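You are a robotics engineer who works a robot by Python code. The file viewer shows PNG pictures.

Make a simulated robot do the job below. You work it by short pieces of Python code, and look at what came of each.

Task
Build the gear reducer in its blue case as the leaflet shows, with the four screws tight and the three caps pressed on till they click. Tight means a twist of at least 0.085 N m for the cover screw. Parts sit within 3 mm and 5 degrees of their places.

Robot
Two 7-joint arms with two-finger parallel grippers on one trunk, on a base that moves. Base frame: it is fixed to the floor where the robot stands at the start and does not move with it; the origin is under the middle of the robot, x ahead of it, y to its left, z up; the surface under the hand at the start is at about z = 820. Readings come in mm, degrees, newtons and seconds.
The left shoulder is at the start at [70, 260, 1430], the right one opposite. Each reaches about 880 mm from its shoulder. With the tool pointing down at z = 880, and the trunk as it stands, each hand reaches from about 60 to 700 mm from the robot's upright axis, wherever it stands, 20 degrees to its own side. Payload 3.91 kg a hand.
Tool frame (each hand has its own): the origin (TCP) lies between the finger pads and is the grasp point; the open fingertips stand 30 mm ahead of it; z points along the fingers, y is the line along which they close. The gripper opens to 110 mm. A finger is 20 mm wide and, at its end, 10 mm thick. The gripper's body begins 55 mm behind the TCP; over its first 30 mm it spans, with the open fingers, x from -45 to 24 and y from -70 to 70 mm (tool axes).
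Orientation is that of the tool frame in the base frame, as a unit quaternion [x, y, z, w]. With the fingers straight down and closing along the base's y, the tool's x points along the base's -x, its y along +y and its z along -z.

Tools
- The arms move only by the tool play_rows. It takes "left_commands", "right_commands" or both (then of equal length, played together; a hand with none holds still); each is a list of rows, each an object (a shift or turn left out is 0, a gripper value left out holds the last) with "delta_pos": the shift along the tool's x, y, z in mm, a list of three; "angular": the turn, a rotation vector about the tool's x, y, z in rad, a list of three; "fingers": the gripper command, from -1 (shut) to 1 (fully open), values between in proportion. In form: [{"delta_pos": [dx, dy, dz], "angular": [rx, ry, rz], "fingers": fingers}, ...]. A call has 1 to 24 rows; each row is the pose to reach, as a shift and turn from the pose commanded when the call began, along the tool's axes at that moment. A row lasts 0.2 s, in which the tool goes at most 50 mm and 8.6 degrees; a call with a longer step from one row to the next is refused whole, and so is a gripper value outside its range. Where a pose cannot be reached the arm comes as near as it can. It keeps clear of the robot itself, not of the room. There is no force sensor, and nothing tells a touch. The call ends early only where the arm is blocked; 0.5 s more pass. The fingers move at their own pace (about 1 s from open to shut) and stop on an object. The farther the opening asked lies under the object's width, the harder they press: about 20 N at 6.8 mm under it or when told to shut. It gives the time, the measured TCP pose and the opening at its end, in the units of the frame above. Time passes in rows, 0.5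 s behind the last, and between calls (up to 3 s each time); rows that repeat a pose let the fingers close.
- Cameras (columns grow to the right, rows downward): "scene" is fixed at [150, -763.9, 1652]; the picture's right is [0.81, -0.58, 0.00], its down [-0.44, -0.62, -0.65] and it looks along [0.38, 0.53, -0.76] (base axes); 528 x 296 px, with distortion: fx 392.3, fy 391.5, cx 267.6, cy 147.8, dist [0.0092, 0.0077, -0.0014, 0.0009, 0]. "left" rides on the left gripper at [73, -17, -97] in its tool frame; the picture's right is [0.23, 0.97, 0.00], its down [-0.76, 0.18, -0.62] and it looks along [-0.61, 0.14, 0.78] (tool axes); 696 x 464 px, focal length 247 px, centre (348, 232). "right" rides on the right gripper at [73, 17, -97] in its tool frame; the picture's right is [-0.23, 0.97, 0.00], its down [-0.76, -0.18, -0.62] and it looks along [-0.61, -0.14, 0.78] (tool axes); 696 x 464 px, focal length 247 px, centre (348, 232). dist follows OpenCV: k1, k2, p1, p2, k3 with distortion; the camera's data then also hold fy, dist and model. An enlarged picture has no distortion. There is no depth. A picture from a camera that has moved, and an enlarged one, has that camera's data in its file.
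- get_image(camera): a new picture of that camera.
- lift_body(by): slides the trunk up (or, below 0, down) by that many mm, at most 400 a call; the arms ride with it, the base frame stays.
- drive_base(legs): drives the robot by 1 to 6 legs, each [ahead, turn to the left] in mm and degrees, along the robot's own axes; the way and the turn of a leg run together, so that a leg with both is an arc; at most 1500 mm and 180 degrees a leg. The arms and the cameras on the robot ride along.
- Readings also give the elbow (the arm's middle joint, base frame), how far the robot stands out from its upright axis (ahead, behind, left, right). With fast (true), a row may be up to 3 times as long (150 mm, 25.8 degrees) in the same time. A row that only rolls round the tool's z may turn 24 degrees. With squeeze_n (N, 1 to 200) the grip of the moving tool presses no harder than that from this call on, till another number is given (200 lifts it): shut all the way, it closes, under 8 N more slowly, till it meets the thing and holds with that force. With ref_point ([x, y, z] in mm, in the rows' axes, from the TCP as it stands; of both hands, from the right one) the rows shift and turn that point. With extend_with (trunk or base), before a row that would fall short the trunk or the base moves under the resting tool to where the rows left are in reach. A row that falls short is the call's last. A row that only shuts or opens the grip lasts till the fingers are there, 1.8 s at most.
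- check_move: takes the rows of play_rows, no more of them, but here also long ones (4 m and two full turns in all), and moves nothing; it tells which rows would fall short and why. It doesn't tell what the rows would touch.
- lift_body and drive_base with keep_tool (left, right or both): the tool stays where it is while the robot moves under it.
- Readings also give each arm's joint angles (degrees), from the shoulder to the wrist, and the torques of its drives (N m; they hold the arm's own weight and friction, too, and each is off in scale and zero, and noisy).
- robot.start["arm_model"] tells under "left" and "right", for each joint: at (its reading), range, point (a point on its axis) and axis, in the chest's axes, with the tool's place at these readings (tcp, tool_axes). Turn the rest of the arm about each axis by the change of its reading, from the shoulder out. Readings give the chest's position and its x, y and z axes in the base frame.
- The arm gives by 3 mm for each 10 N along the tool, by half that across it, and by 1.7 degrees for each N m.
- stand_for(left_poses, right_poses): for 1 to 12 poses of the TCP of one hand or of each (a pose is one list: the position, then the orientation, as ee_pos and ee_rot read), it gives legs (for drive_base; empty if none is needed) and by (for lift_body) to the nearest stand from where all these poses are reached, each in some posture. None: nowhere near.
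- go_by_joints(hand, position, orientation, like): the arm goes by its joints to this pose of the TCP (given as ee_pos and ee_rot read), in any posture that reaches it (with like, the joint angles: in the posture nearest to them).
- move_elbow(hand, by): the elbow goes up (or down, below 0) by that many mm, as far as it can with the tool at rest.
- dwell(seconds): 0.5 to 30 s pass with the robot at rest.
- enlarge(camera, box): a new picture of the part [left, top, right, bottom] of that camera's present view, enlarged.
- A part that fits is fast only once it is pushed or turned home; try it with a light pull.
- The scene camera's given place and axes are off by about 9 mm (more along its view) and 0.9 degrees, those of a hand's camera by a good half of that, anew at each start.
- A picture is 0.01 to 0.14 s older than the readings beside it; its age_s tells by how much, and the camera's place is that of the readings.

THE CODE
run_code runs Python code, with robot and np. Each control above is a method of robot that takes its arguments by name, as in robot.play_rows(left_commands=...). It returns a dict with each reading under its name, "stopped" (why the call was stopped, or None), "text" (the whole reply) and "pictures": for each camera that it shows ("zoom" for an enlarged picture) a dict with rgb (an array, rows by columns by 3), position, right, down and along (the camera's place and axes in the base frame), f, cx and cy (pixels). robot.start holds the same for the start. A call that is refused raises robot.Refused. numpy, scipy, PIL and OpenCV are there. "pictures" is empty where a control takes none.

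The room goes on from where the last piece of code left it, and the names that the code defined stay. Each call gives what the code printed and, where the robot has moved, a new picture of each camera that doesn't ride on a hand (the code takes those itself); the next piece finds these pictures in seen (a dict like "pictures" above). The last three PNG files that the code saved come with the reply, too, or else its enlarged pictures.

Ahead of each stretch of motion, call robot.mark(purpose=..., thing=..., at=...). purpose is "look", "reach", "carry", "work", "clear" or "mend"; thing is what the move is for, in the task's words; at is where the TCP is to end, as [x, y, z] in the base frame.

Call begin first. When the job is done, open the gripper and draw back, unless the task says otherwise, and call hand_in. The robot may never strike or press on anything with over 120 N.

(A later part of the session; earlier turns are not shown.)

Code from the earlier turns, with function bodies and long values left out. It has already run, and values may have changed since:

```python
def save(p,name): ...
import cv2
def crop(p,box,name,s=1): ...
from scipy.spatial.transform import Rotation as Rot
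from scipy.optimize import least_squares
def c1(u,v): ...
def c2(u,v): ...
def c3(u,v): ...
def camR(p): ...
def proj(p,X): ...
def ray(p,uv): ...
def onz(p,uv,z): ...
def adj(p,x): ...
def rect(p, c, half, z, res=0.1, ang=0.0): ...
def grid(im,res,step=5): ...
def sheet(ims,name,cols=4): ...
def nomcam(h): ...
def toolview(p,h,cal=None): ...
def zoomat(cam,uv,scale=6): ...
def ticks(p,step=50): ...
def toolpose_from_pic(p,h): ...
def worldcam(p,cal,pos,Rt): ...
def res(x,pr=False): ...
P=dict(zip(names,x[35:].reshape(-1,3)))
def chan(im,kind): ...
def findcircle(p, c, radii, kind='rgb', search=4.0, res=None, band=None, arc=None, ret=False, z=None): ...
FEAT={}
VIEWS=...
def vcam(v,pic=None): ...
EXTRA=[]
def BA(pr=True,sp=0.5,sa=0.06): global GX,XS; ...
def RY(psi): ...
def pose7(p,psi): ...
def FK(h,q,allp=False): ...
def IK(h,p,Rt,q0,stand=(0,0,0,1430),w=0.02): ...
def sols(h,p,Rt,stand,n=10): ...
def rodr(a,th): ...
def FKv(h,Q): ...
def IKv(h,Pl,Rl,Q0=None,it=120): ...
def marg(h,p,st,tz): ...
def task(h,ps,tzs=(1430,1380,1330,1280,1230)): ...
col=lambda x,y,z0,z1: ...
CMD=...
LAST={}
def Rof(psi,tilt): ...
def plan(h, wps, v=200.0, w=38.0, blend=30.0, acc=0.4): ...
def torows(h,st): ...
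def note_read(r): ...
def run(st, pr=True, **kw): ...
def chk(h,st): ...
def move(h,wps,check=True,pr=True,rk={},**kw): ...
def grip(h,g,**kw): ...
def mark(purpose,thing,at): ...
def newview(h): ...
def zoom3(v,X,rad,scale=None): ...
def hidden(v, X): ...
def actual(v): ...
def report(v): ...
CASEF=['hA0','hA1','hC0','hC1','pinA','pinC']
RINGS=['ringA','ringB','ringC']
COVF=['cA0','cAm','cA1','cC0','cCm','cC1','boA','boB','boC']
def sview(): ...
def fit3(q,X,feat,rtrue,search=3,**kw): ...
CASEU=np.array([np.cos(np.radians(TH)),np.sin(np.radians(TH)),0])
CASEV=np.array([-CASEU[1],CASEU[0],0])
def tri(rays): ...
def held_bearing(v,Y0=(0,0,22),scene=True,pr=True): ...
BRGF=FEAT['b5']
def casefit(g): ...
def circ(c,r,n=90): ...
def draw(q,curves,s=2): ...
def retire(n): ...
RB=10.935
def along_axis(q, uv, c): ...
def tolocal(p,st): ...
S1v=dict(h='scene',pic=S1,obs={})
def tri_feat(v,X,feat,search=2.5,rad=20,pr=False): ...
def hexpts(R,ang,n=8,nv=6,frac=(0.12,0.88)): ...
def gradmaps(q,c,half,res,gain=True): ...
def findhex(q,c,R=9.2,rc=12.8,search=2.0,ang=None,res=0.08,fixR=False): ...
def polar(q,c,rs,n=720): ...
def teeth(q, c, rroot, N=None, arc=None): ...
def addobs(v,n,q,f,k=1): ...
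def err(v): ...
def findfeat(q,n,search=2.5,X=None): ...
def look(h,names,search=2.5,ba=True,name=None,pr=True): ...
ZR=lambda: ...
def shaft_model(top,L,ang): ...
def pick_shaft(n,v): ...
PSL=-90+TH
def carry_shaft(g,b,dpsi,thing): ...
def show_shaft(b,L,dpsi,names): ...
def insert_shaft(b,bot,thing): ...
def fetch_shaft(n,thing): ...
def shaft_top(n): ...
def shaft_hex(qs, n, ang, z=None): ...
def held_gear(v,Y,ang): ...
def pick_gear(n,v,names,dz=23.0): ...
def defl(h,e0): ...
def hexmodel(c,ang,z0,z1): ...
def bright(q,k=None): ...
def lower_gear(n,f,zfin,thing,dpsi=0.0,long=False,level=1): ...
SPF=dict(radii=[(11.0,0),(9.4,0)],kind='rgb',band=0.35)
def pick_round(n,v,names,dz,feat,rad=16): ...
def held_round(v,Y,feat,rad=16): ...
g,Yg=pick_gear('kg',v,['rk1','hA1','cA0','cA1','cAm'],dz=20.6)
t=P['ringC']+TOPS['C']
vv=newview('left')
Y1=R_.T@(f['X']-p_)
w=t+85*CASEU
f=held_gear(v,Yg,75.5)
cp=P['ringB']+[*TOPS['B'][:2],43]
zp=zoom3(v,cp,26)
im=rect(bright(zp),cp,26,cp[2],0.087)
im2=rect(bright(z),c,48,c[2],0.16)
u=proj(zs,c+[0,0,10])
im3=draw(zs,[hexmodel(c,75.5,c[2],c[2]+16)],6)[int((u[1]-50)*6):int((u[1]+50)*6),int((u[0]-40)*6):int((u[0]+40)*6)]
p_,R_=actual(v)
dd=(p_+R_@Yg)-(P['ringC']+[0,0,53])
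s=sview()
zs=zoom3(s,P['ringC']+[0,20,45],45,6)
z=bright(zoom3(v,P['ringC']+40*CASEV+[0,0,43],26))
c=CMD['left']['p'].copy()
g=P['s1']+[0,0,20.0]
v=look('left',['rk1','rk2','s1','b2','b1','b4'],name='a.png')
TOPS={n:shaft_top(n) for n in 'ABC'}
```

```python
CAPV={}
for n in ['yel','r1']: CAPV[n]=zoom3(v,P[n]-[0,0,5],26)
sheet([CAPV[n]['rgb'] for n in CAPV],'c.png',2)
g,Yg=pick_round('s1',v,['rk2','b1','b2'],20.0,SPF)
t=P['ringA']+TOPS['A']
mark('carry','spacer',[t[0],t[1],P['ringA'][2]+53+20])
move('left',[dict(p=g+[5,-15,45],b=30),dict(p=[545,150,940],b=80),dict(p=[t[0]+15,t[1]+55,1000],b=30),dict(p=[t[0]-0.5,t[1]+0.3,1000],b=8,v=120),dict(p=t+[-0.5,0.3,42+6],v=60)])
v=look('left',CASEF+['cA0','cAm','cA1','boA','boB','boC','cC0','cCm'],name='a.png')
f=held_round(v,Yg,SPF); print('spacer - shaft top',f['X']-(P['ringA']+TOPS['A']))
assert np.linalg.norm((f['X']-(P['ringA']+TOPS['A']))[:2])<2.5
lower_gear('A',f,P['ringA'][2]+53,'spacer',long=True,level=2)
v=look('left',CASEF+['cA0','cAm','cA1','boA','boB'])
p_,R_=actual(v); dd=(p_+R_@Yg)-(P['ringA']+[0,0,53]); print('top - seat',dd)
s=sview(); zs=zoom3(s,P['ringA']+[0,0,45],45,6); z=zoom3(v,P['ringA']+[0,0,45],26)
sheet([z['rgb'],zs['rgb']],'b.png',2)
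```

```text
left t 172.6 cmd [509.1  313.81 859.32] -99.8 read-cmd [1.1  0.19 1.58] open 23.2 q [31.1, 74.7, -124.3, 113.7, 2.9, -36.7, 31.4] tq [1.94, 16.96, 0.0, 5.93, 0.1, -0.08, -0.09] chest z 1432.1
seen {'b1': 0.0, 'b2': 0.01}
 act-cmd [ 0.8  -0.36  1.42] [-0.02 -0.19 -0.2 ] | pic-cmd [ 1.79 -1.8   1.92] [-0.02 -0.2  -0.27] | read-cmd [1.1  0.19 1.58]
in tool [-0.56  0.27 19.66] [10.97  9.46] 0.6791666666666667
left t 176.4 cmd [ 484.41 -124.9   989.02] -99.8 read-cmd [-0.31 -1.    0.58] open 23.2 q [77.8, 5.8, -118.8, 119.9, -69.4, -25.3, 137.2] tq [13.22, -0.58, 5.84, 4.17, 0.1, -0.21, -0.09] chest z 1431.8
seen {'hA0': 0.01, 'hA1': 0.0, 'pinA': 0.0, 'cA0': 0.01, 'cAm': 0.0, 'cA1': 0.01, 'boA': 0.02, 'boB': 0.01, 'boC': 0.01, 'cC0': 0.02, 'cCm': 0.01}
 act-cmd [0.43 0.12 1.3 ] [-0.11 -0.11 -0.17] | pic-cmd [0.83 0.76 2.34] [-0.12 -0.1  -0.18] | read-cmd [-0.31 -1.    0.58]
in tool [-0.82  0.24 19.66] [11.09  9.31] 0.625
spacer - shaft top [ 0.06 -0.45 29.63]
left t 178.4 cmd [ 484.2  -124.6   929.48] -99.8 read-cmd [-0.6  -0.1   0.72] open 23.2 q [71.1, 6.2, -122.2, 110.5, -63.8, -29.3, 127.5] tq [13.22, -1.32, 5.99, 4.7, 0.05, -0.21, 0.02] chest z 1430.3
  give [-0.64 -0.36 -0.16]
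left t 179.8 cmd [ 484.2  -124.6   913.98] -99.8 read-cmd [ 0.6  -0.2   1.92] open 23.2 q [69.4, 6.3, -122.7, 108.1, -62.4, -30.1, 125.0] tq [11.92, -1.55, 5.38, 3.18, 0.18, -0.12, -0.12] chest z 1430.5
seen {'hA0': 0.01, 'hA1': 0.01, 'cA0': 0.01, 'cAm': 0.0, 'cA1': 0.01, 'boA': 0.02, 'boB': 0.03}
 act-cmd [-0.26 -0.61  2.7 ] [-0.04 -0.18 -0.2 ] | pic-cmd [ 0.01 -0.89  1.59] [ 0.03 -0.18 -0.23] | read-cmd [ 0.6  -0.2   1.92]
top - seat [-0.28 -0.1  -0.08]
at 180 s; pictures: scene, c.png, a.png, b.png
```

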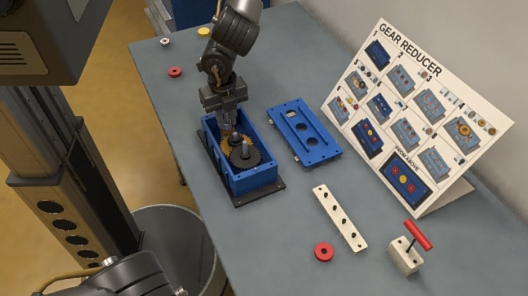

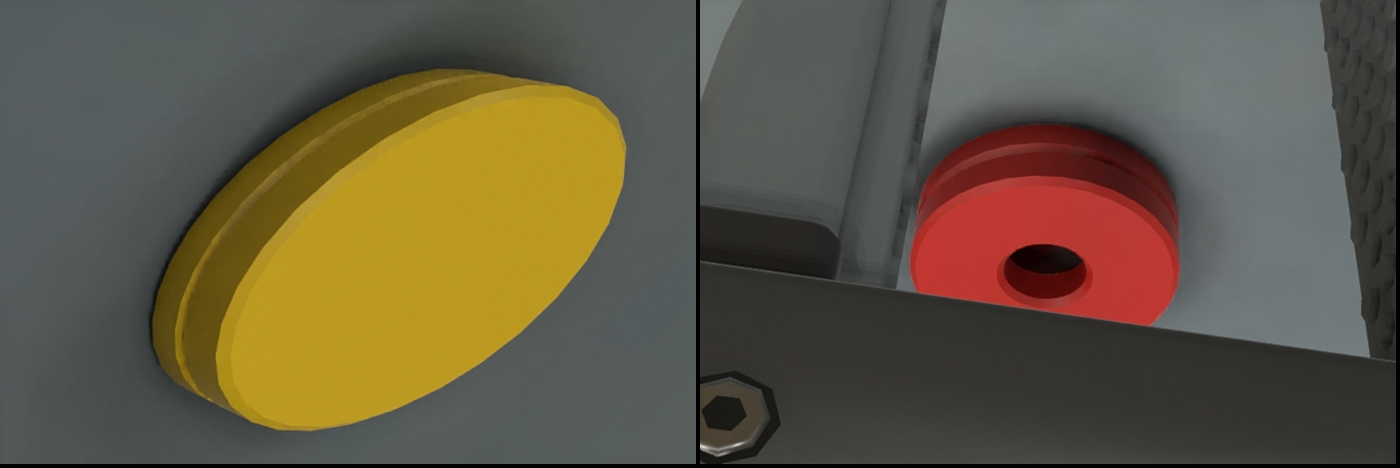

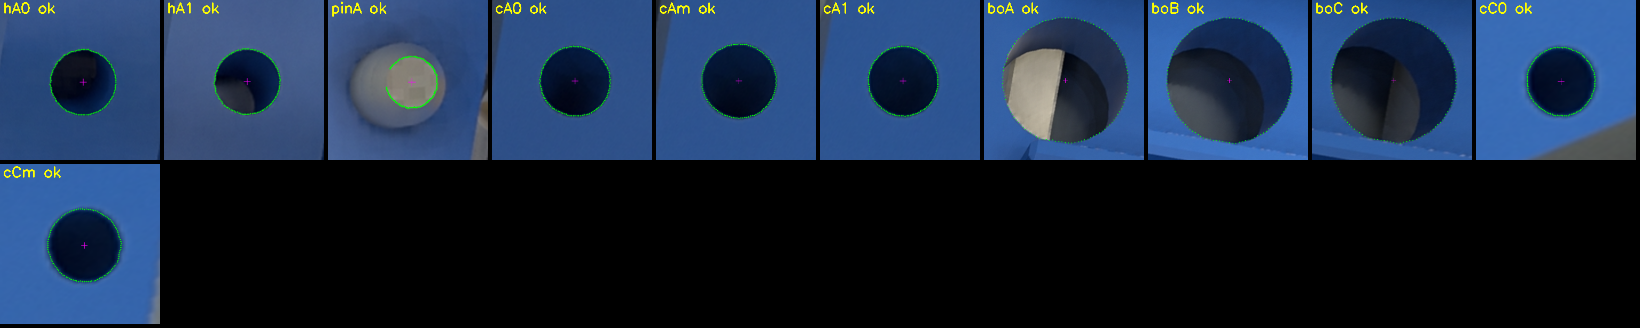

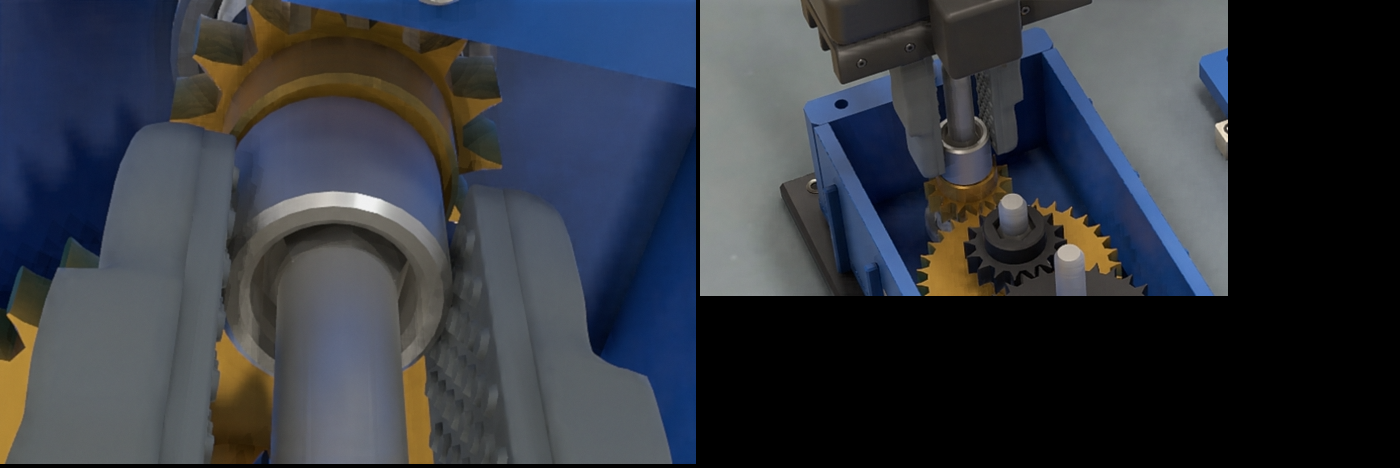

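```python
cc=np.mean([P[n] for n in ['cA0','cA1','cC0','cC1']],0); dv=P['cAm']-P['cCm']; cang=np.degrees(np.arctan2(dv[1],dv[0]))-90
CU=np.array([np.cos(np.radians(cang)),np.sin(np.radians(cang)),0]); CV=np.array([-CU[1],CU[0],0])
print(cc,cang,cc[2]-ZR())
for n in COVF: d=P[n]-cc; print(n,np.array([d@CU,d@CV]),end=' ')
dv=P['pinA']-P['pinC']; print('case',np.degrees(np.arctan2(dv[1],dv[0]))-90)
S1a=vcam(S1v); R0a=vcam(VIEWS[1])
ims=[grid(rect(q,cc,(65,125),cc[2]+dz,0.16,cang),0.16,10) for q,dz in [(S1a,10),(R0a,10)]]
sheet(ims,'a.png',1)
```

```text
[ 664.57 -228.03  843.11] -9.844713623934794 -54.98838492007951
cA0 [-41.99 107.99] cAm [ -0.   107.99] cA1 [ 42.   107.99] cC0 [ -42.01 -108.  ] cCm [  -0.   -107.99] cC1 [  42.01 -107.98] boA [-0.01 70.01] boB [-0.01 10.01] boC [ -0.   -49.99] case -9.848264001260091
at 180 s; pictures: a.png
```

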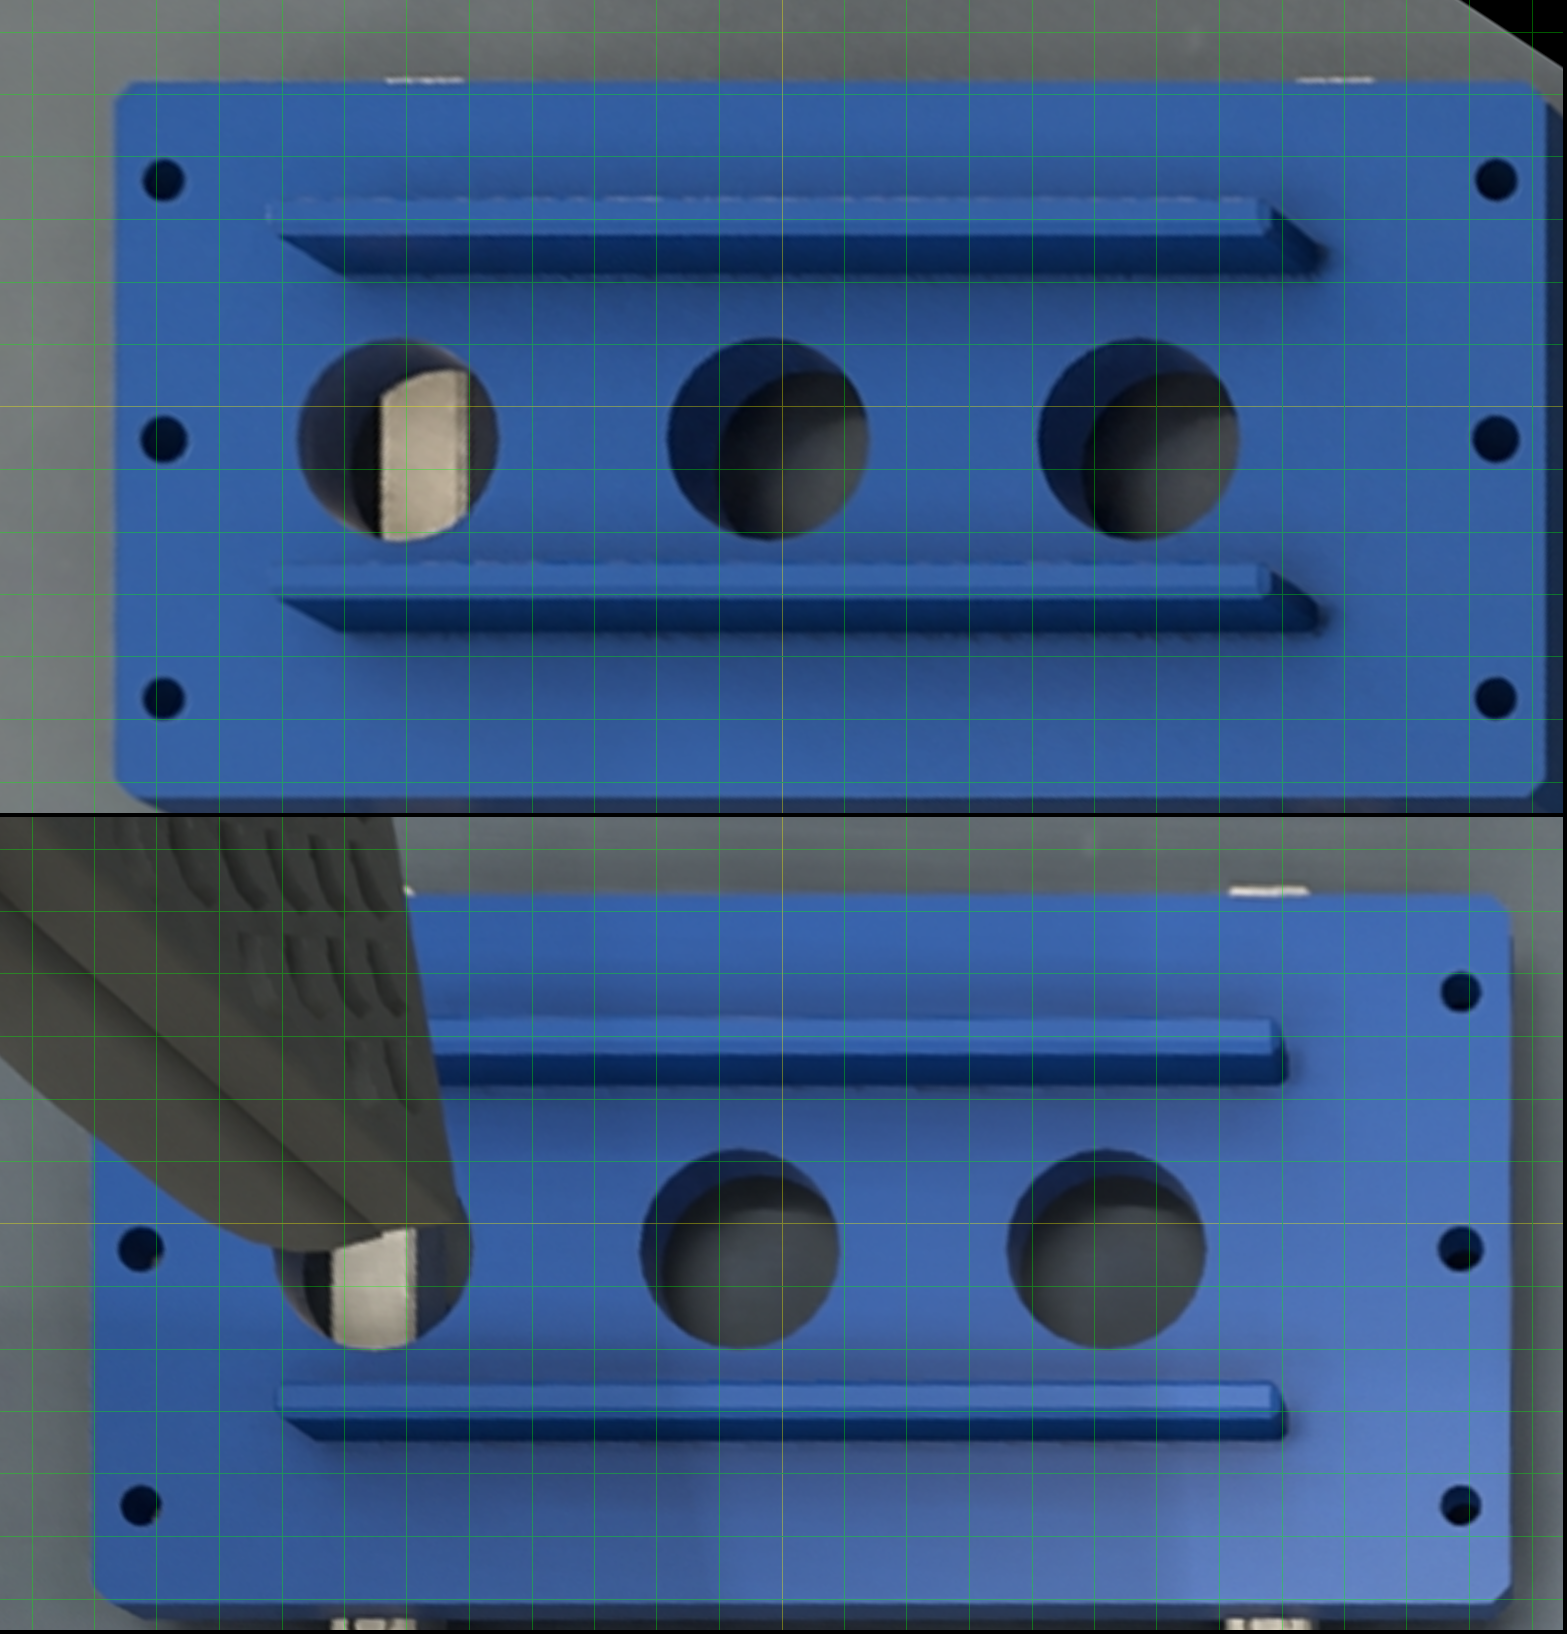

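```python
c=CMD['left']['p'].copy()
mark('clear','spacer',[c[0],c[1],985])
grip('left',34,pr=False)
gcov=cc-1.0*CV+[0,0,31.0]
mark('reach','cover',gcov)
move('left',[dict(p=[c[0],c[1],990],b=14),dict(p=[570,-160,985],g=78,b=50),dict(p=gcov+[-4,2,50],psi=-90+cang+0.15,b=25),dict(p=gcov+[-0.3,0.4,20],v=120)])
v=look('left',COVF+['hA1','hC1','pinC','hC0','sr1','sr2'],name='a.png')
save(v['pic'],'b.png')
TOPS={n:shaft_top(n) for n in 'ABC'}
s=sview(); save(zoom3(s,P['ringB']+[0,0,40],100,4),'c.png')
```

```text
left t 182.9 cmd [ 664.1  -228.61  894.11] -99.7 read-cmd [ 0.8  -0.59  1.29] open 78.5 q [72.7, 4.1, -122.3, 64.5, -52.9, -2.1, 89.8] tq [17.54, -0.33, 5.32, 0.17, 0.13, -0.18, 0.05] chest z 1432.7
seen {'boA': 0.01, 'boB': 0.01, 'boC': 0.0, 'hC1': 0.0, 'pinC': 0.01}
 act-cmd [ 0.99 -0.47  1.47] [0.03 0.15 0.15] | pic-cmd [ 1.   -1.35  1.94] [0.03 0.16 0.16] | read-cmd [ 0.8  -0.59  1.29]
top A [ 0.1   0.29 96.9 ] q 1.00
top B [-0.97  0.06 67.9 ] q 0.94
top C [-0.2   0.41 96.9 ] q 0.98
at 183 s; pictures: scene, a.png, b.png, c.png
```

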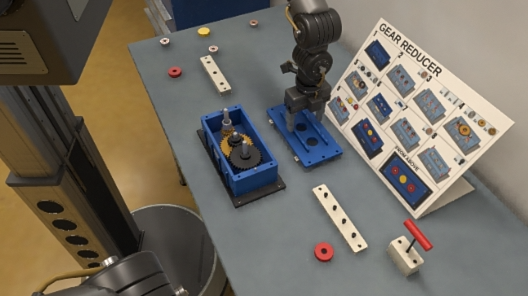

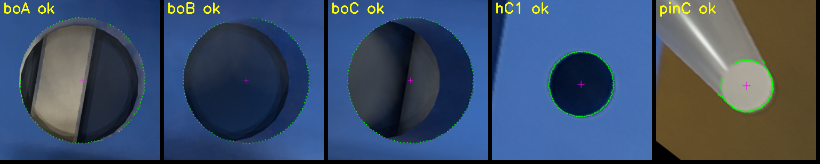

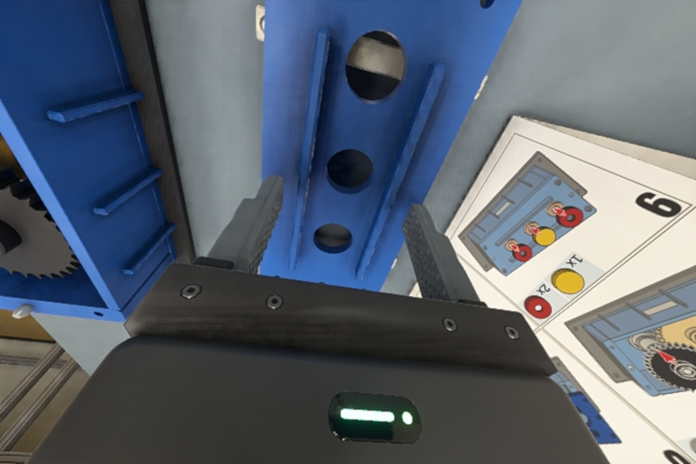

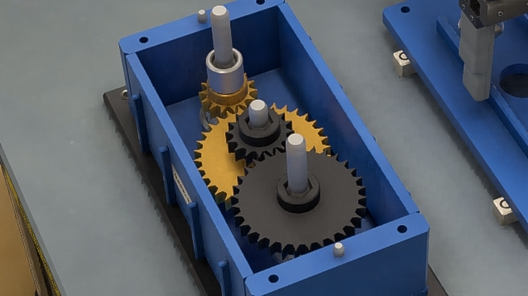

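```python
COVG={'cA0':(-42,108,0),'cAm':(0,108,0),'cA1':(42,108,0),'cC0':(-42,-108,0),'cCm':(0,-108,0),'cC1':(42,-108,0),'boA':(0,70,0),'boB':(0,10,0),'boC':(0,-50,0)}
COVFEAT={n:FEAT[n] for n in COVG}
def cover_fit(views,c0,R0_,search=2.5,pr=True):
    O=[]
    for v_ in views:
        for n,Y in COVG.items():
            X=c0+R0_@np.array(Y,float)
            if hidden(v_,X): continue
            q=zoom3(v_,X,COVFEAT[n]['radii'][0][0]+5,6 if v_['h']=='scene' else None)
            if q is None: continue
            f=findcircle(q,X,search=search,**COVFEAT[n])
            if f is not None and f['q']>0.7 and abs(f['r'][0]-COVFEAT[n]['radii'][0][0])<0.25: O.append((v_['h'][0]+n,q,np.array(Y,float),ray(q,f['uv'])))
    def rs(x):
        Rm=Rot.from_rotvec(x[3:]).as_matrix()@R0_
        return np.r_[np.concatenate([np.cross(c0+x[:3]+Rm@Y-q['position'],d) for n,q,Y,d in O])/0.05,x[:3]/3,x[3:]/0.02]
    so=least_squares(rs,np.zeros(6),loss='soft_l1'); x=so.x; Rm=Rot.from_rotvec(x[3:]).as_matrix()@R0_
    if pr: print({o[0]:round(float(np.linalg.norm(so.fun[3*i:3*i+3])*0.05),2) for i,o in enumerate(O)})
    return c0+x[:3],Rm
def Rz(a): return Rot.from_euler('z',a,degrees=True).as_matrix()
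def rvd(A): return np.degrees(Rot.from_matrix(A).as_rotvec())
cc=np.mean([P[n] for n in ['cA0','cA1','cC0','cC1']],0); gcov=cc-1.0*CV+[0,0,31.0]
g=gcov-err(v)
move('left',[dict(p=g,psi=CMD['left']['psi']-0.3)],v=70,pr=False)
grip('left',0)
for n in COVG: FEAT[n]=None
mark('carry','cover',g+[0,0,10])
move('left',[dict(p=g+[0,0,10])],v=15)
vv=newview('left'); s=sview()
c1_,R1=cover_fit([s],cc+[0,0,8],Rz(cang)); print('scene',c1_-cc,rvd(R1@Rz(-cang)))
c2_,R2=cover_fit([vv],cc+[0,0,8],Rz(cang)); print('hand',c2_-cc,rvd(R2@Rz(-cang)))
p_,R_=actual(vv); Ycov=R_.T@(c2_-p_); Rcov=R_.T@R2; print(Ycov)
```

```text
left t 185.0 cmd [ 663.4  -228.57  872.65] -100.0 read-cmd [-0.1  -0.03  1.25] open 63.9 q [70.2, 2.7, -123.1, 60.0, -51.2, -1.5, 87.3] tq [16.03, -1.11, 5.06, -0.54, 0.47, -0.08, -0.09] chest z 1432.7
left t 186.6 cmd [ 663.4  -228.57  882.65] -100.0 read-cmd [-0.1  -1.43  0.25] open 63.9 q [71.2, 3.5, -122.3, 62.3, -52.2, -2.2, 88.1] tq [19.1, -2.38, 6.17, -0.58, 0.12, -0.09, -0.11] chest z 1432.7
{'scA0': 0.01, 'scC0': 0.03, 'scCm': 0.04, 'scC1': 0.03, 'sboB': 0.03, 'sboC': 0.06}
scene [-0.3   0.06  9.43] [ 0.06  0.15 -0.06]
{'lboB': 0.0, 'lboC': 0.0}
hand [-0.3  -0.79  8.96] [-0.12  0.02 -0.19]
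[ 1.34  0.26 31.78]
at 187 s; pictures: scene, 881_zoom.png, 882_zoom.png, 883_zoom.png
```

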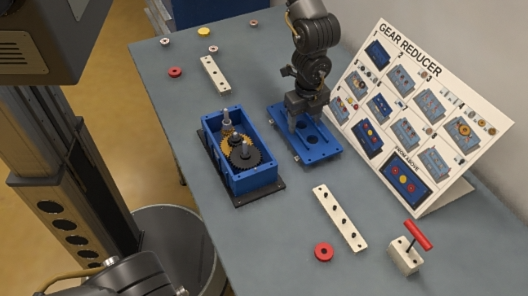

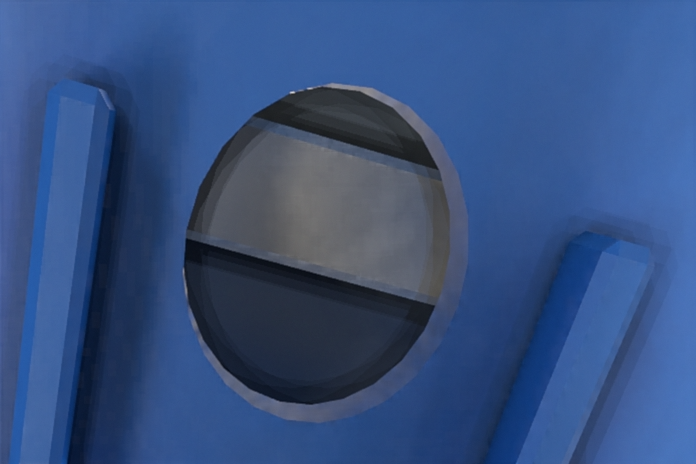

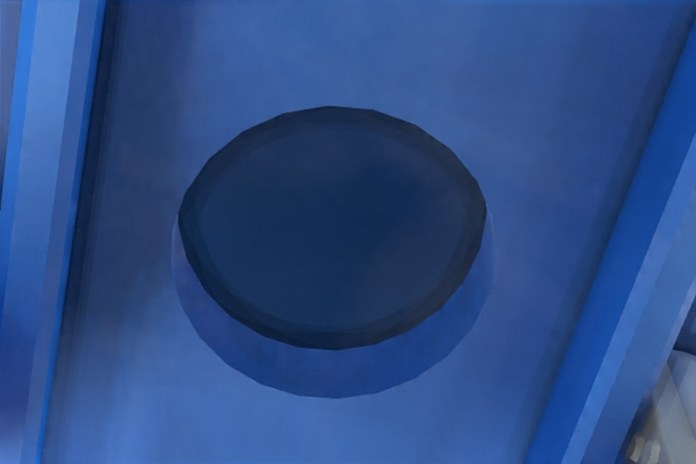

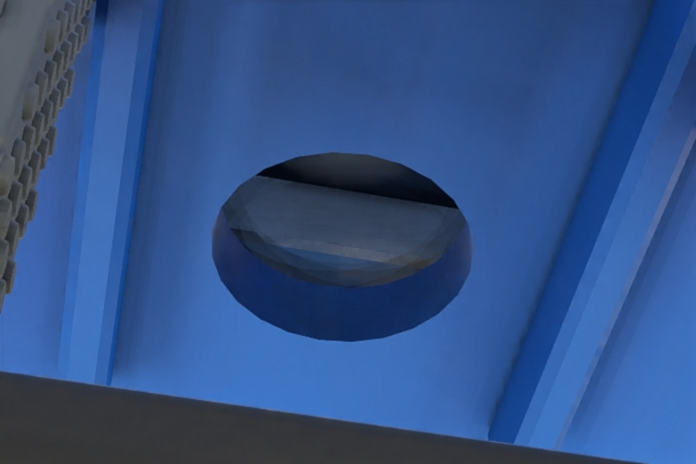

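```python
ctr=np.mean([P[n] for n in ['hA0','hA1','hC0','hC1']],0)
off=CMD['left']['p']-c1_     # commanded TCP relative to the cover's top centre
fin=ctr+[0,0,10]+off
mark('carry','cover',fin)
move('left',[dict(p=fin+160*CASEU+[0,0,10],b=40),dict(p=fin+85*CASEU+[0,0,62],b=30),dict(p=fin+[0,0,62],b=10,v=80),dict(p=fin+[0,0,13],v=45)],v=90,acc=1.0)
s=sview(); c3_,R3=cover_fit([s],ctr+[0,0,23],Rz(cang),search=3); print('scene',c3_-ctr-[0,0,10],rvd(R3@Rz(9.848)))
vv=newview('left'); p_,R_=actual(vv); print('hand',p_+R_@Ycov-ctr-[0,0,10],rvd(R_@Rcov@Rz(9.848)))
zs=zoom3(s,ctr+[0,0,10],125,3.2); sheet([zs['rgb'],vv['pic']['rgb']],'a.png',2)
```

```text
left t 192.4 cmd [ 471.6  -195.3   951.22] -100.0 read-cmd [ 1.3   0.5  -0.52] open 63.9 q [73.3, -1.5, -117.1, 101.7, -66.9, -21.5, 127.4] tq [15.36, -2.21, 7.87, 4.12, 0.14, -0.09, -0.06] chest z 1432.7
{'scA0': 0.02, 'scC0': 0.02, 'scCm': 0.03, 'scC1': 0.03, 'sboB': 0.08, 'sboC': 0.05}
scene [-0.22  1.   11.75] [ 0.07  0.07 -0.06]
hand [ 0.82  1.33 11.45] [-0.09 -0.01 -0.06]
at 192 s; pictures: scene, a.png
```

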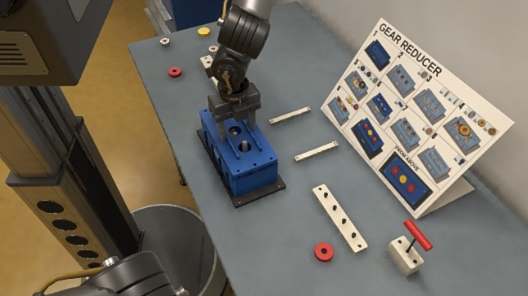

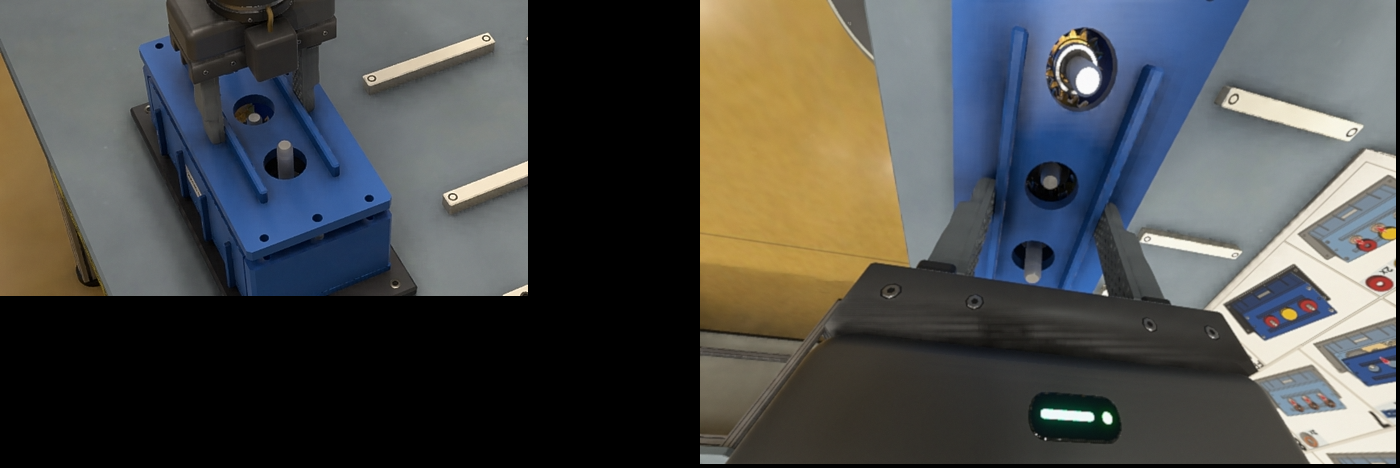

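```python
dd=[]
for n in 'ABC':
    X=P['ring'+n]+TOPS[n]; q=zoom3(vv,X,8); f=findfeat(q,'t'+n,2.5,X); print(n,f['X']-X,f['q']); 
    if f['q']>0.6: dd.append(f['X']-X)
e_=(p_+R_@Ycov-ctr-[0,0,10])-np.mean(dd,0); print('hand, corrected',e_)
d=-(c3_-ctr); d[2]=0
assert np.linalg.norm(e_[:2]+d[:2])<0.7
c=CMD['left']['p'].copy()
mark('work','cover',c+d+[0,0,-14])
move('left',[dict(p=c+d+[0,0,-2.5],psi=CMD['left']['psi']+0.06,v=10,b=1),dict(p=c+d+[0,0,-14.2],v=14)])
s=sview(); c4_,R4=cover_fit([s],ctr+[0,0,10],Rz(cang),search=3); print('scene',c4_-ctr-[0,0,10],rvd(R4@Rz(9.848)))
zs=zoom3(s,P['pinC'],60,6); save(zs,'a.png')
```

```text
A [1.01 0.62 0.  ] 1.0
B [1.15 0.7  0.  ] 0.925
C [1.24 0.82 0.  ] 0.9666666666666667
hand, corrected [-0.31  0.61 11.45]
left t 194.0 cmd [ 471.83 -196.3   937.02] -99.9 read-cmd [ 0.07 -0.    1.78] open 63.8 q [71.9, -1.7, -117.8, 99.4, -65.9, -22.1, 125.5] tq [14.34, -1.77, 7.23, 2.84, 0.5, -0.25, -0.38] chest z 1432.8
{'scA0': 0.03, 'scC0': 0.01, 'scCm': 0.02, 'scC1': 0.01, 'sboB': 0.12, 'sboC': 0.02}
scene [ 0.31 -0.19 -0.26] [ 0.03  0.02 -0.  ]
at 194 s; pictures: scene, a.png
```

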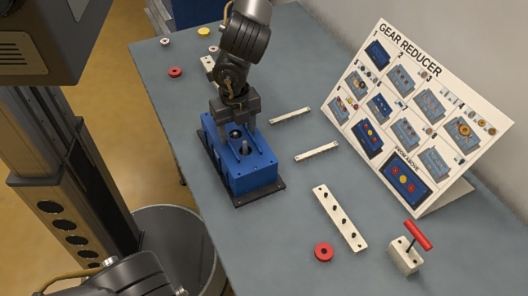

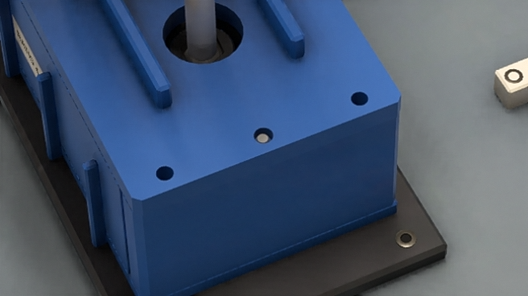

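```python
c=CMD['left']['p'].copy()
mark('clear','cover',[c[0],c[1],990])
grip('left',76,pr=False)
PS2=PSL-90
g=P['b2']+[0,0,25.0]
mark('reach','bearing',g)
move('left',[dict(p=[c[0],c[1],995],b=18),dict(p=[560,-20,985],g=46,psi=PSL-35,b=80),dict(p=g+[-10,-25,60],psi=PS2,b=30),dict(p=g+[-0.7,0.4,20],v=120)])
# the cover in its new place, as landmarks
s=sview(); c4_,R4=cover_fit([s],ctr+[0,0,10],Rz(cang),search=2); print('cover',c4_-ctr-[0,0,10],rvd(R4@Rz(9.848)))
KG={'k'+n[1:] if n[0]=='c' else 'kb'+n[2]:Y for n,Y in COVG.items()}
for (n,Y),n0 in zip(KG.items(),COVG):
    P[n]=ctr+[0,0,10]+Rz(cang)@np.array(Y,float); FEAT[n]=COVFEAT[n0]
    q=zoom3(s,P[n],FEAT[n]['radii'][0][0]+5,6); f=findfeat(q,n,1.5); print(n,f['X']-P[n],'%.2f'%f['q'])
    addobs(VIEWS[0],n,q,f,1 if n[1]!='b' else 3)
def rigid(g,GEO):
    X=np.array([g(n) for n in GEO]); Y=np.array(list(GEO.values()),float); Xc=X-X.mean(0); Yc=Y-Y.mean(0)
    a=np.arctan2((Yc[:,0]*Xc[:,1]-Yc[:,1]*Xc[:,0]).sum(),(Yc[:,:2]*Xc[:,:2]).sum()); c,s=np.cos(a),np.sin(a)
    return ((Xc-Yc@np.array([[c,s,0],[-s,c,0],[0,0,1]]))/0.03).ravel()
EXTRA.append(lambda g:np.r_[rigid(g,KG),(g('kA0')[2]-g('hA0')[2]-10)/0.1])
for n in CASEF+RINGS: FEAT[n]=None
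v=look('left',['rk1','rk2','b1','b2','b4'],name='a.png')
TOPS={n:shaft_top(n) for n in 'ABC'}
```

```text
left t 198.9 cmd [656.88 244.75 879.88] -189.8 read-cmd [ 1.12 -0.95  1.02] open 45.7 q [58.3, 71.4, -123.5, 106.0, -28.6, -24.0, -41.4] tq [6.29, 11.09, 3.48, 3.76, 0.15, -0.22, -0.07] chest z 1433.3
{'scA0': 0.07, 'scAm': 0.07, 'scA1': 0.02, 'scC0': 0.01, 'scCm': 0.03, 'scC1': 0.02, 'sboA': 0.01, 'sboB': 0.11, 'sboC': 0.03}
cover [ 0.18 -0.27 -0.29] [0.02 0.04 0.02]
kA0 [ 0.1  -0.53  0.  ] 1.00
kAm [-0.02 -0.45  0.  ] 0.78
kA1 [-0.   -0.54  0.  ] 1.00
kC0 [ 0.11 -0.46  0.  ] 1.00
kCm [ 0.07 -0.5   0.  ] 0.89
kC1 [ 0.07 -0.48  0.  ] 1.00
kbA [ 0.04 -0.51  0.  ] 0.82
kbB [ 0.03 -0.38  0.  ] 1.00
kbC [ 0.06 -0.53  0.  ] 0.88
seen {'rk1': 0.04, 'b2': 0.01}
 act-cmd [ 0.71 -0.86  1.68] [ 0.22  0.11 -0.05] | pic-cmd [-0.41 -1.42  1.66] [ 0.22  0.11 -0.12] | read-cmd [ 1.12 -0.95  1.02]
top A [ 0.1   0.31 96.9 ] q 1.00
top B [-0.95  0.09 67.9 ] q 1.00
top C [-0.17  0.38 96.9 ] q 1.00
at 199 s; pictures: scene, a.png
```

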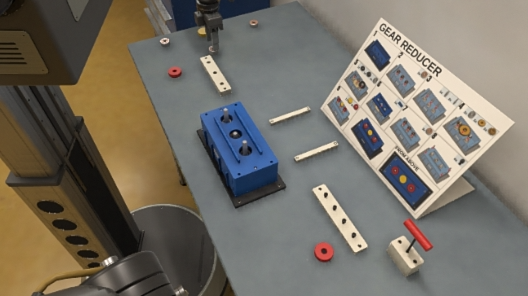

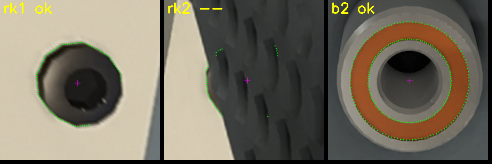

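```python
EXTRA[-1]=lambda g:np.r_[rigid(g,KG),(g('kA0')[2]-g('hA0')[2]-10)/0.3]
KF=list(KG)
g,Yg=pick_round('b2',v,['rk1','rk2'],24.2,BRGF,rad=20)
def carry_brg(g,n,via):
    t=P['ring'+n]+TOPS[n]
    mark('carry','bearing',[t[0],t[1],ZR()+15+24])
    zc=max(t[2]+40+14,975); w=t+95*CASEU
    move('left',[dict(p=g+[-4,-10,55],b=30)]+via+[dict(p=[w[0],w[1]+15,zc],b=60),dict(p=[t[0]-0.5,t[1]+0.4,zc],b=8,v=130),dict(p=t+[-0.5,0.4,40+6],v=60)])
    v=look('left',KF,name='a.png')
    p_,R_=actual(v); X=p_+R_@Yg; z=zoom3(v,X,20); f=fit3(z,X,BRGF,RB); f0=findcircle(z,X,search=2,**BRGF)
    print('in tool',R_.T@(f0['X']-p_),'by size',R_.T@(f['X3']-p_)); X=(f0['X']+f['X3'])/2
    print('bearing - bore',X-P['kb'+n],'shaft - bore',t-P['kb'+n])
    return v,X
v,Xb=carry_brg(g,'C',[])
save(v['pic'],'b.png')
print({n:(P['kb'+n]-P['ring'+n]).round(2) for n in 'ABC'})
```

```text
left t 201.0 cmd [656.8  245.21 857.4 ] -189.8 read-cmd [ 1.   -1.01  1.6 ] open 31.1 q [55.0, 68.6, -123.5, 102.0, -25.2, -23.1, -42.2] tq [6.92, 10.89, 3.36, 3.04, 0.09, -0.18, 0.0] chest z 1433.3
seen {'rk1': 0.01}
 act-cmd [ 0.59 -1.03  1.15] [ 0.26 -0.02  0.05] | pic-cmd [-0.19 -0.93  0.96] [ 0.26 -0.02  0.04] | read-cmd [ 1.   -1.01  1.6 ]
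in tool [-0.22  0.1  23.62] [12.82  9.05] 1.0
left t 205.6 cmd [ 463.19 -243.16  987.07] -189.8 read-cmd [-0.39  0.86 -1.27] open 31.1 q [77.1, -7.1, -113.5, 96.6, -69.8, -15.0, 38.5] tq [14.41, -1.76, 6.78, 1.95, 0.13, -0.17, -0.08] chest z 1433.3
seen {'kA0': 0.01, 'kAm': 0.0, 'kA1': 0.01, 'kCm': 0.02, 'kC1': 0.01, 'kbA': 0.01, 'kbB': 0.0, 'kbC': 0.0}
 act-cmd [ 0.09 -0.06 -0.22] [ 0.24 -0.04  0.02] | pic-cmd [-0.93 -0.56  0.25] [ 0.24 -0.05  0.02] | read-cmd [-0.39  0.86 -1.27]
in tool [-0.28  0.06 23.62] by size [-0.14  0.03 23.41]
bearing - bore [-0.83  1.12 55.21] shaft - bore [-0.23  0.69 32.95]
{'A': array([ 0.09, -0.4 , 63.87]), 'B': array([ 0.11, -0.39, 63.87]), 'C': array([ 0.11, -0.39, 63.87])}
at 206 s; pictures: scene, a.png, b.png
```

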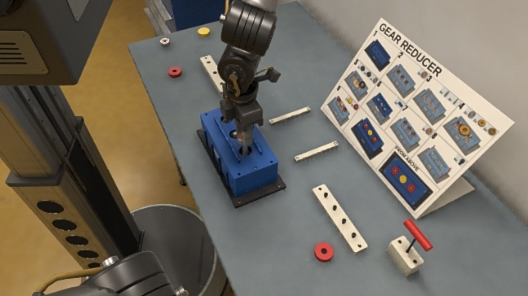

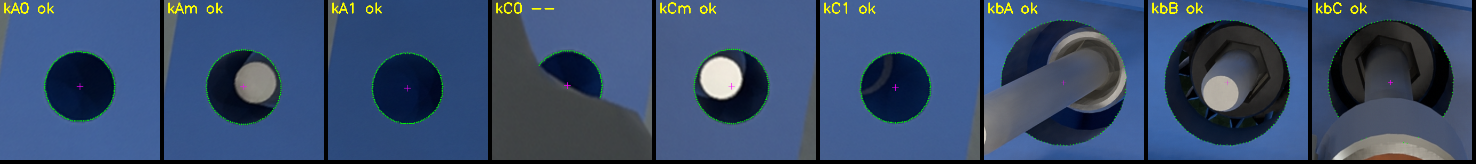

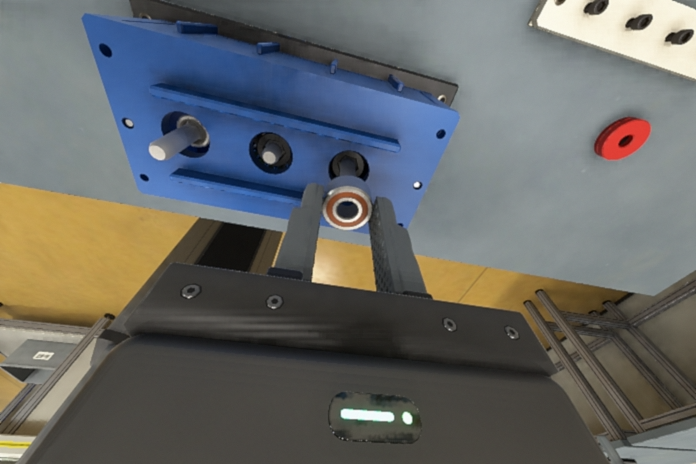

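```python
def lower_brg(n,Xb):
    c=CMD['left']['p'].copy(); top=P['ring'+n]+TOPS[n]; bore=P['kb'+n]
    d1=top-Xb; d1[2]=0; d2=(0.6*bore+0.4*P['ring'+n])-Xb; d2[2]=0
    gap=Xb[2]-16-top[2]; hb=Xb[2]-16-bore[2]; dz=bore[2]+0.6+31.15-Yg[2]-Xb[2]
    mark('work','bearing',c+d2+[0,0,dz])
    if n=='B': d1=(d1+d2)/2
    wp=[dict(p=c+d1+[0,0,-gap+2],v=25,b=1.5)]
    if n!='B': wp+=[dict(p=c+d1+[0,0,-gap-5],v=25,b=0),dict(p=c+d2+[0,0,-hb+4],v=45,b=0)]
    else: wp+=[dict(p=c+d2+[0,0,-hb+0.5],v=15,b=0)]
    move('left',wp+[dict(p=c+d2+[0,0,dz],v=18)])
    v=look('left',KF); p_,R_=actual(v); X=p_+R_@Yg; z=zoom3(v,X,20); f0=findcircle(z,X,search=2,**BRGF)
    print('in tool',R_.T@(f0['X']-p_),f0['q'],'top - bore',f0['X']-P['kb'+n])
    return v,f0['X']-P['kb'+n],z
v,dd,z=lower_brg('C',Xb)
assert dd[2]<9.5
grip('left',42,pr=False)
X=P['kbC']+[0,0,5]; v=look('left',KF); z2=zoom3(v,X,20); f=findcircle(z2,X,search=3,**BRGF); print('released: height on the axis',along_axis(z2,f['uv'],P['kbC'])[0]-P['kbC'][2],f['q'],fit3(z2,X,BRGF,RB)['X3']-P['kbC'])
sheet([z['rgb'],z2['rgb']],'b.png',2)
```

```text
left t 208.1 cmd [ 463.97 -244.12  939.98] -189.8 read-cmd [-0.07 -0.08  0.72] open 31.1 q [72.2, -7.8, -116.8, 89.4, -65.8, -17.3, 32.5] tq [14.29, -4.2, 6.69, 1.92, 0.29, -0.37, -0.04] chest z 1433.3
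seen {'kA0': 0.0, 'kAm': 0.01, 'kA1': 0.0, 'kCm': 0.01, 'kC1': 0.01, 'kbA': 0.0, 'kbB': 0.01}
 act-cmd [-0.22 -0.62  0.85] [ 0.27 -0.07 -0.  ] | pic-cmd [-1.32 -1.1   1.16] [ 0.3  -0.1   0.01] | read-cmd [-0.07 -0.08  0.72]
in tool [-0.29  0.03 23.62] 0.7833333333333333 top - bore [-0.34 -0.37  8.98]
seen {'kA0': 0.0, 'kAm': 0.0, 'kA1': 0.0, 'kCm': 0.01, 'kC1': 0.01, 'kbA': 0.0, 'kbB': 0.0}
 act-cmd [-0.5  -1.13  0.72] [ 0.29 -0.08 -0.01] | pic-cmd [-1.52 -1.57  1.05] [ 0.31 -0.11  0.  ] | read-cmd [-0.27 -0.58  0.52]
released: height on the axis 5.285468252679948 0.7916666666666666 [-0.05  0.49  5.23]
at 209 s; pictures: scene, b.png
```

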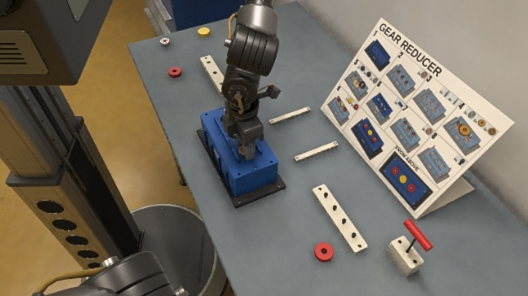

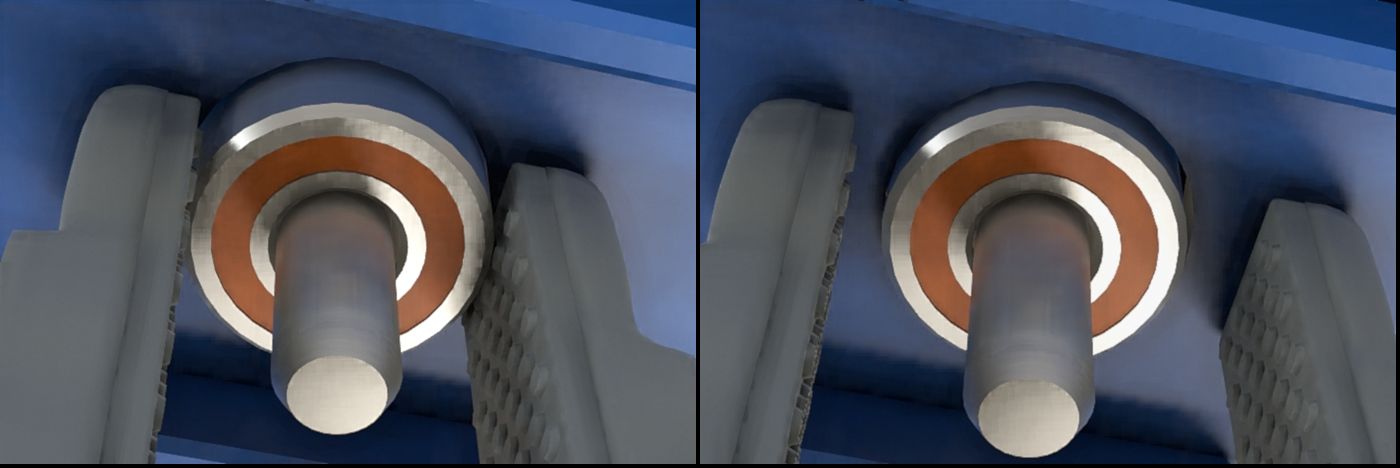

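```python
def fetch_brg(n,via,names):
    c=CMD['left']['p'].copy()
    mark('clear','bearing',[c[0],c[1],990])
    g=P[n]+[0,0,24.2]
    mark('reach','bearing',g)
    w=c+70*CASEU
    move('left',[dict(p=[c[0],c[1],985],b=20),dict(p=[w[0],w[1]+30,985],g=46,b=50)]+via+[dict(p=g+[-8,-20,55],b=30),dict(p=g+[-0.7,0.6,20],v=120)],v=230)
    v=look('left',names,name='a.png')
    for k in 'AB': TOPS[k]=shaft_top(k)
    return pick_round(n,v,names,24.2,BRGF,rad=20)
FEAT['kbC']=None
g,Yg=fetch_brg('b4',[],['rk1','rk2','b1','b4'])
v,Xb=carry_brg(g,'B',[])
X=P['ringB']+TOPS['B']; q=zoom3(v,X,8); save(q,'b.png')
```

```text
left t 213.3 cmd [859.48 296.98 879.33] -189.8 read-cmd [-0.18  0.92  0.97] open 46.1 q [64.6, 61.7, -124.0, 61.1, -33.5, 12.5, -55.0] tq [10.53, 10.13, 3.32, -2.86, 0.14, -0.22, -0.03] chest z 1430.5
seen {'b4': 0.0}
 act-cmd [0.28 0.14 1.7 ] [ 0.17 -0.08 -0.04] | pic-cmd [1.22 1.57 2.16] [ 0.18 -0.08 -0.04] | read-cmd [-0.18  0.92  0.97]
top A [ 0.08  0.31 96.9 ] q 1.00
top B [-0.97  0.09 67.9 ] q 1.00
left t 215.3 cmd [859.99 296.31 857.62] -189.8 read-cmd [-0.39 -0.41  1.18] open 31.0 q [60.6, 58.7, -123.4, 56.1, -30.9, 14.4, -54.5] tq [11.07, 11.2, 2.99, -3.13, 0.05, -0.26, -0.03] chest z 1430.5
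seen {}
 act-cmd [-0.36 -0.16  1.64] [ 0.21 -0.06  0.02] | pic-cmd [-0.32  0.1   2.09] [ 0.21 -0.06  0.02] | read-cmd [-0.39 -0.41  1.18]
in tool [-0.37  0.13 24.14] [12.9   9.11] 1.0
left t 220.3 cmd [ 472.56 -184.17  958.25] -189.8 read-cmd [ 0.94 -0.73  1.35] open 31.0 q [72.6, 0.1, -115.1, 104.5, -70.1, -22.9, 39.1] tq [13.88, -2.66, 6.88, 3.11, 0.09, -0.18, -0.1] chest z 1430.8
seen {'kA0': 0.01, 'kAm': 0.0, 'kA1': 0.01, 'kC0': 0.01, 'kCm': 0.01, 'kC1': 0.01, 'kbA': 0.01}
 act-cmd [ 0.02 -0.86  0.86] [ 0.19 -0.09  0.01] | pic-cmd [-0.48 -1.59  0.58] [ 0.13 -0.12 -0.02] | read-cmd [ 0.94 -0.73  1.35]
in tool [-0.39  0.13 24.14] by size [ 0.09  0.01 23.38]
bearing - bore [-1.63  0.18 27.05] shaft - bore [-1.02  0.61  3.94]
at 220 s; pictures: scene, a.png, b.png
```

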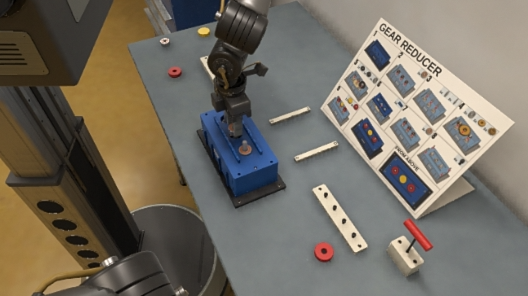

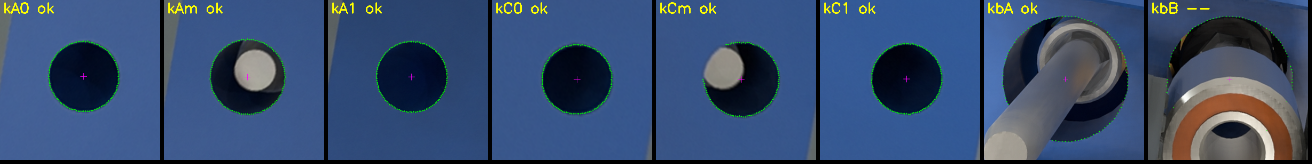

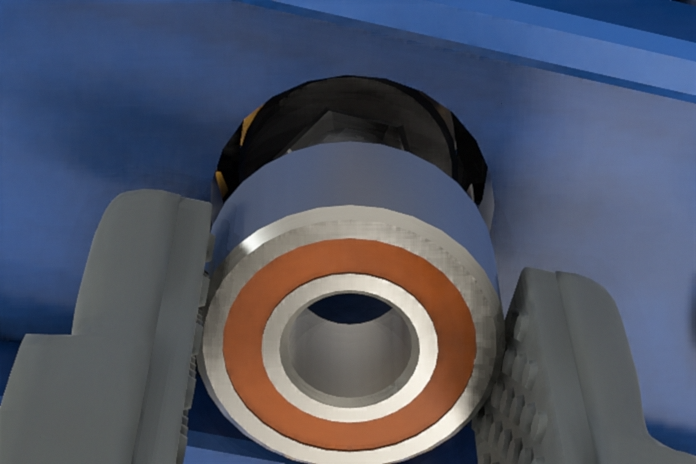

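```python
Yg=np.array([-0.05,0.05,23.6]); p_,R_=actual(v); Xb=p_+R_@Yg; print(Xb-P['kbB'])
Xb=Xb-[0.2,0.3,0]   # the arm's usual drift on the way down
v,dd,z=lower_brg('B',Xb)
assert dd[2]<9.8
grip('left',42,pr=False)
FEAT['kbB']=None
X=P['kbB']+[0,0,5]; v=look('left',KF); z2=zoom3(v,X,20); f=findcircle(z2,X,search=3,**BRGF); print('released: height on the axis',along_axis(z2,f['uv'],P['kbB'])[0]-P['kbB'][2],f['q'],fit3(z2,X,BRGF,RB)['X3']-P['kbB'])
sheet([z['rgb'],z2['rgb']],'b.png',2)
```

```text
[-1.53  0.18 27.2 ]
left t 222.3 cmd [ 474.27 -183.86  939.2 ] -189.8 read-cmd [-0.47 -0.24  1.  ] open 31.0 q [70.6, 0.3, -116.2, 101.4, -68.1, -24.0, 35.8] tq [14.14, -1.74, 6.55, 4.01, 0.05, -0.19, 0.03] chest z 1430.8
seen {'kA0': 0.01, 'kAm': 0.0, 'kA1': 0.01, 'kC0': 0.01, 'kCm': 0.01, 'kC1': 0.0, 'kbA': 0.01}
 act-cmd [-0.21 -1.3   0.38] [ 0.21 -0.05 -0.01] | pic-cmd [-0.65 -0.33  1.54] [ 0.25 -0.03  0.01] | read-cmd [-0.47 -0.24  1.  ]
in tool [-0.05  0.06 23.6 ] 1.0 top - bore [-0.04  0.02  7.57]
seen {'kA0': 0.01, 'kAm': 0.0, 'kA1': 0.01, 'kC0': 0.0, 'kCm': 0.01, 'kC1': 0.01, 'kbA': 0.02}
 act-cmd [-0.33 -0.63  0.98] [ 0.22 -0.04  0.  ] | pic-cmd [-0.76  0.28  0.65] [ 0.32 -0.02  0.08] | read-cmd [-0.37 -0.14  1.3 ]
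released: height on the axis 5.376842460205239 1.0 [-0.13  0.34  5.2 ]
at 223 s; pictures: scene, b.png
```

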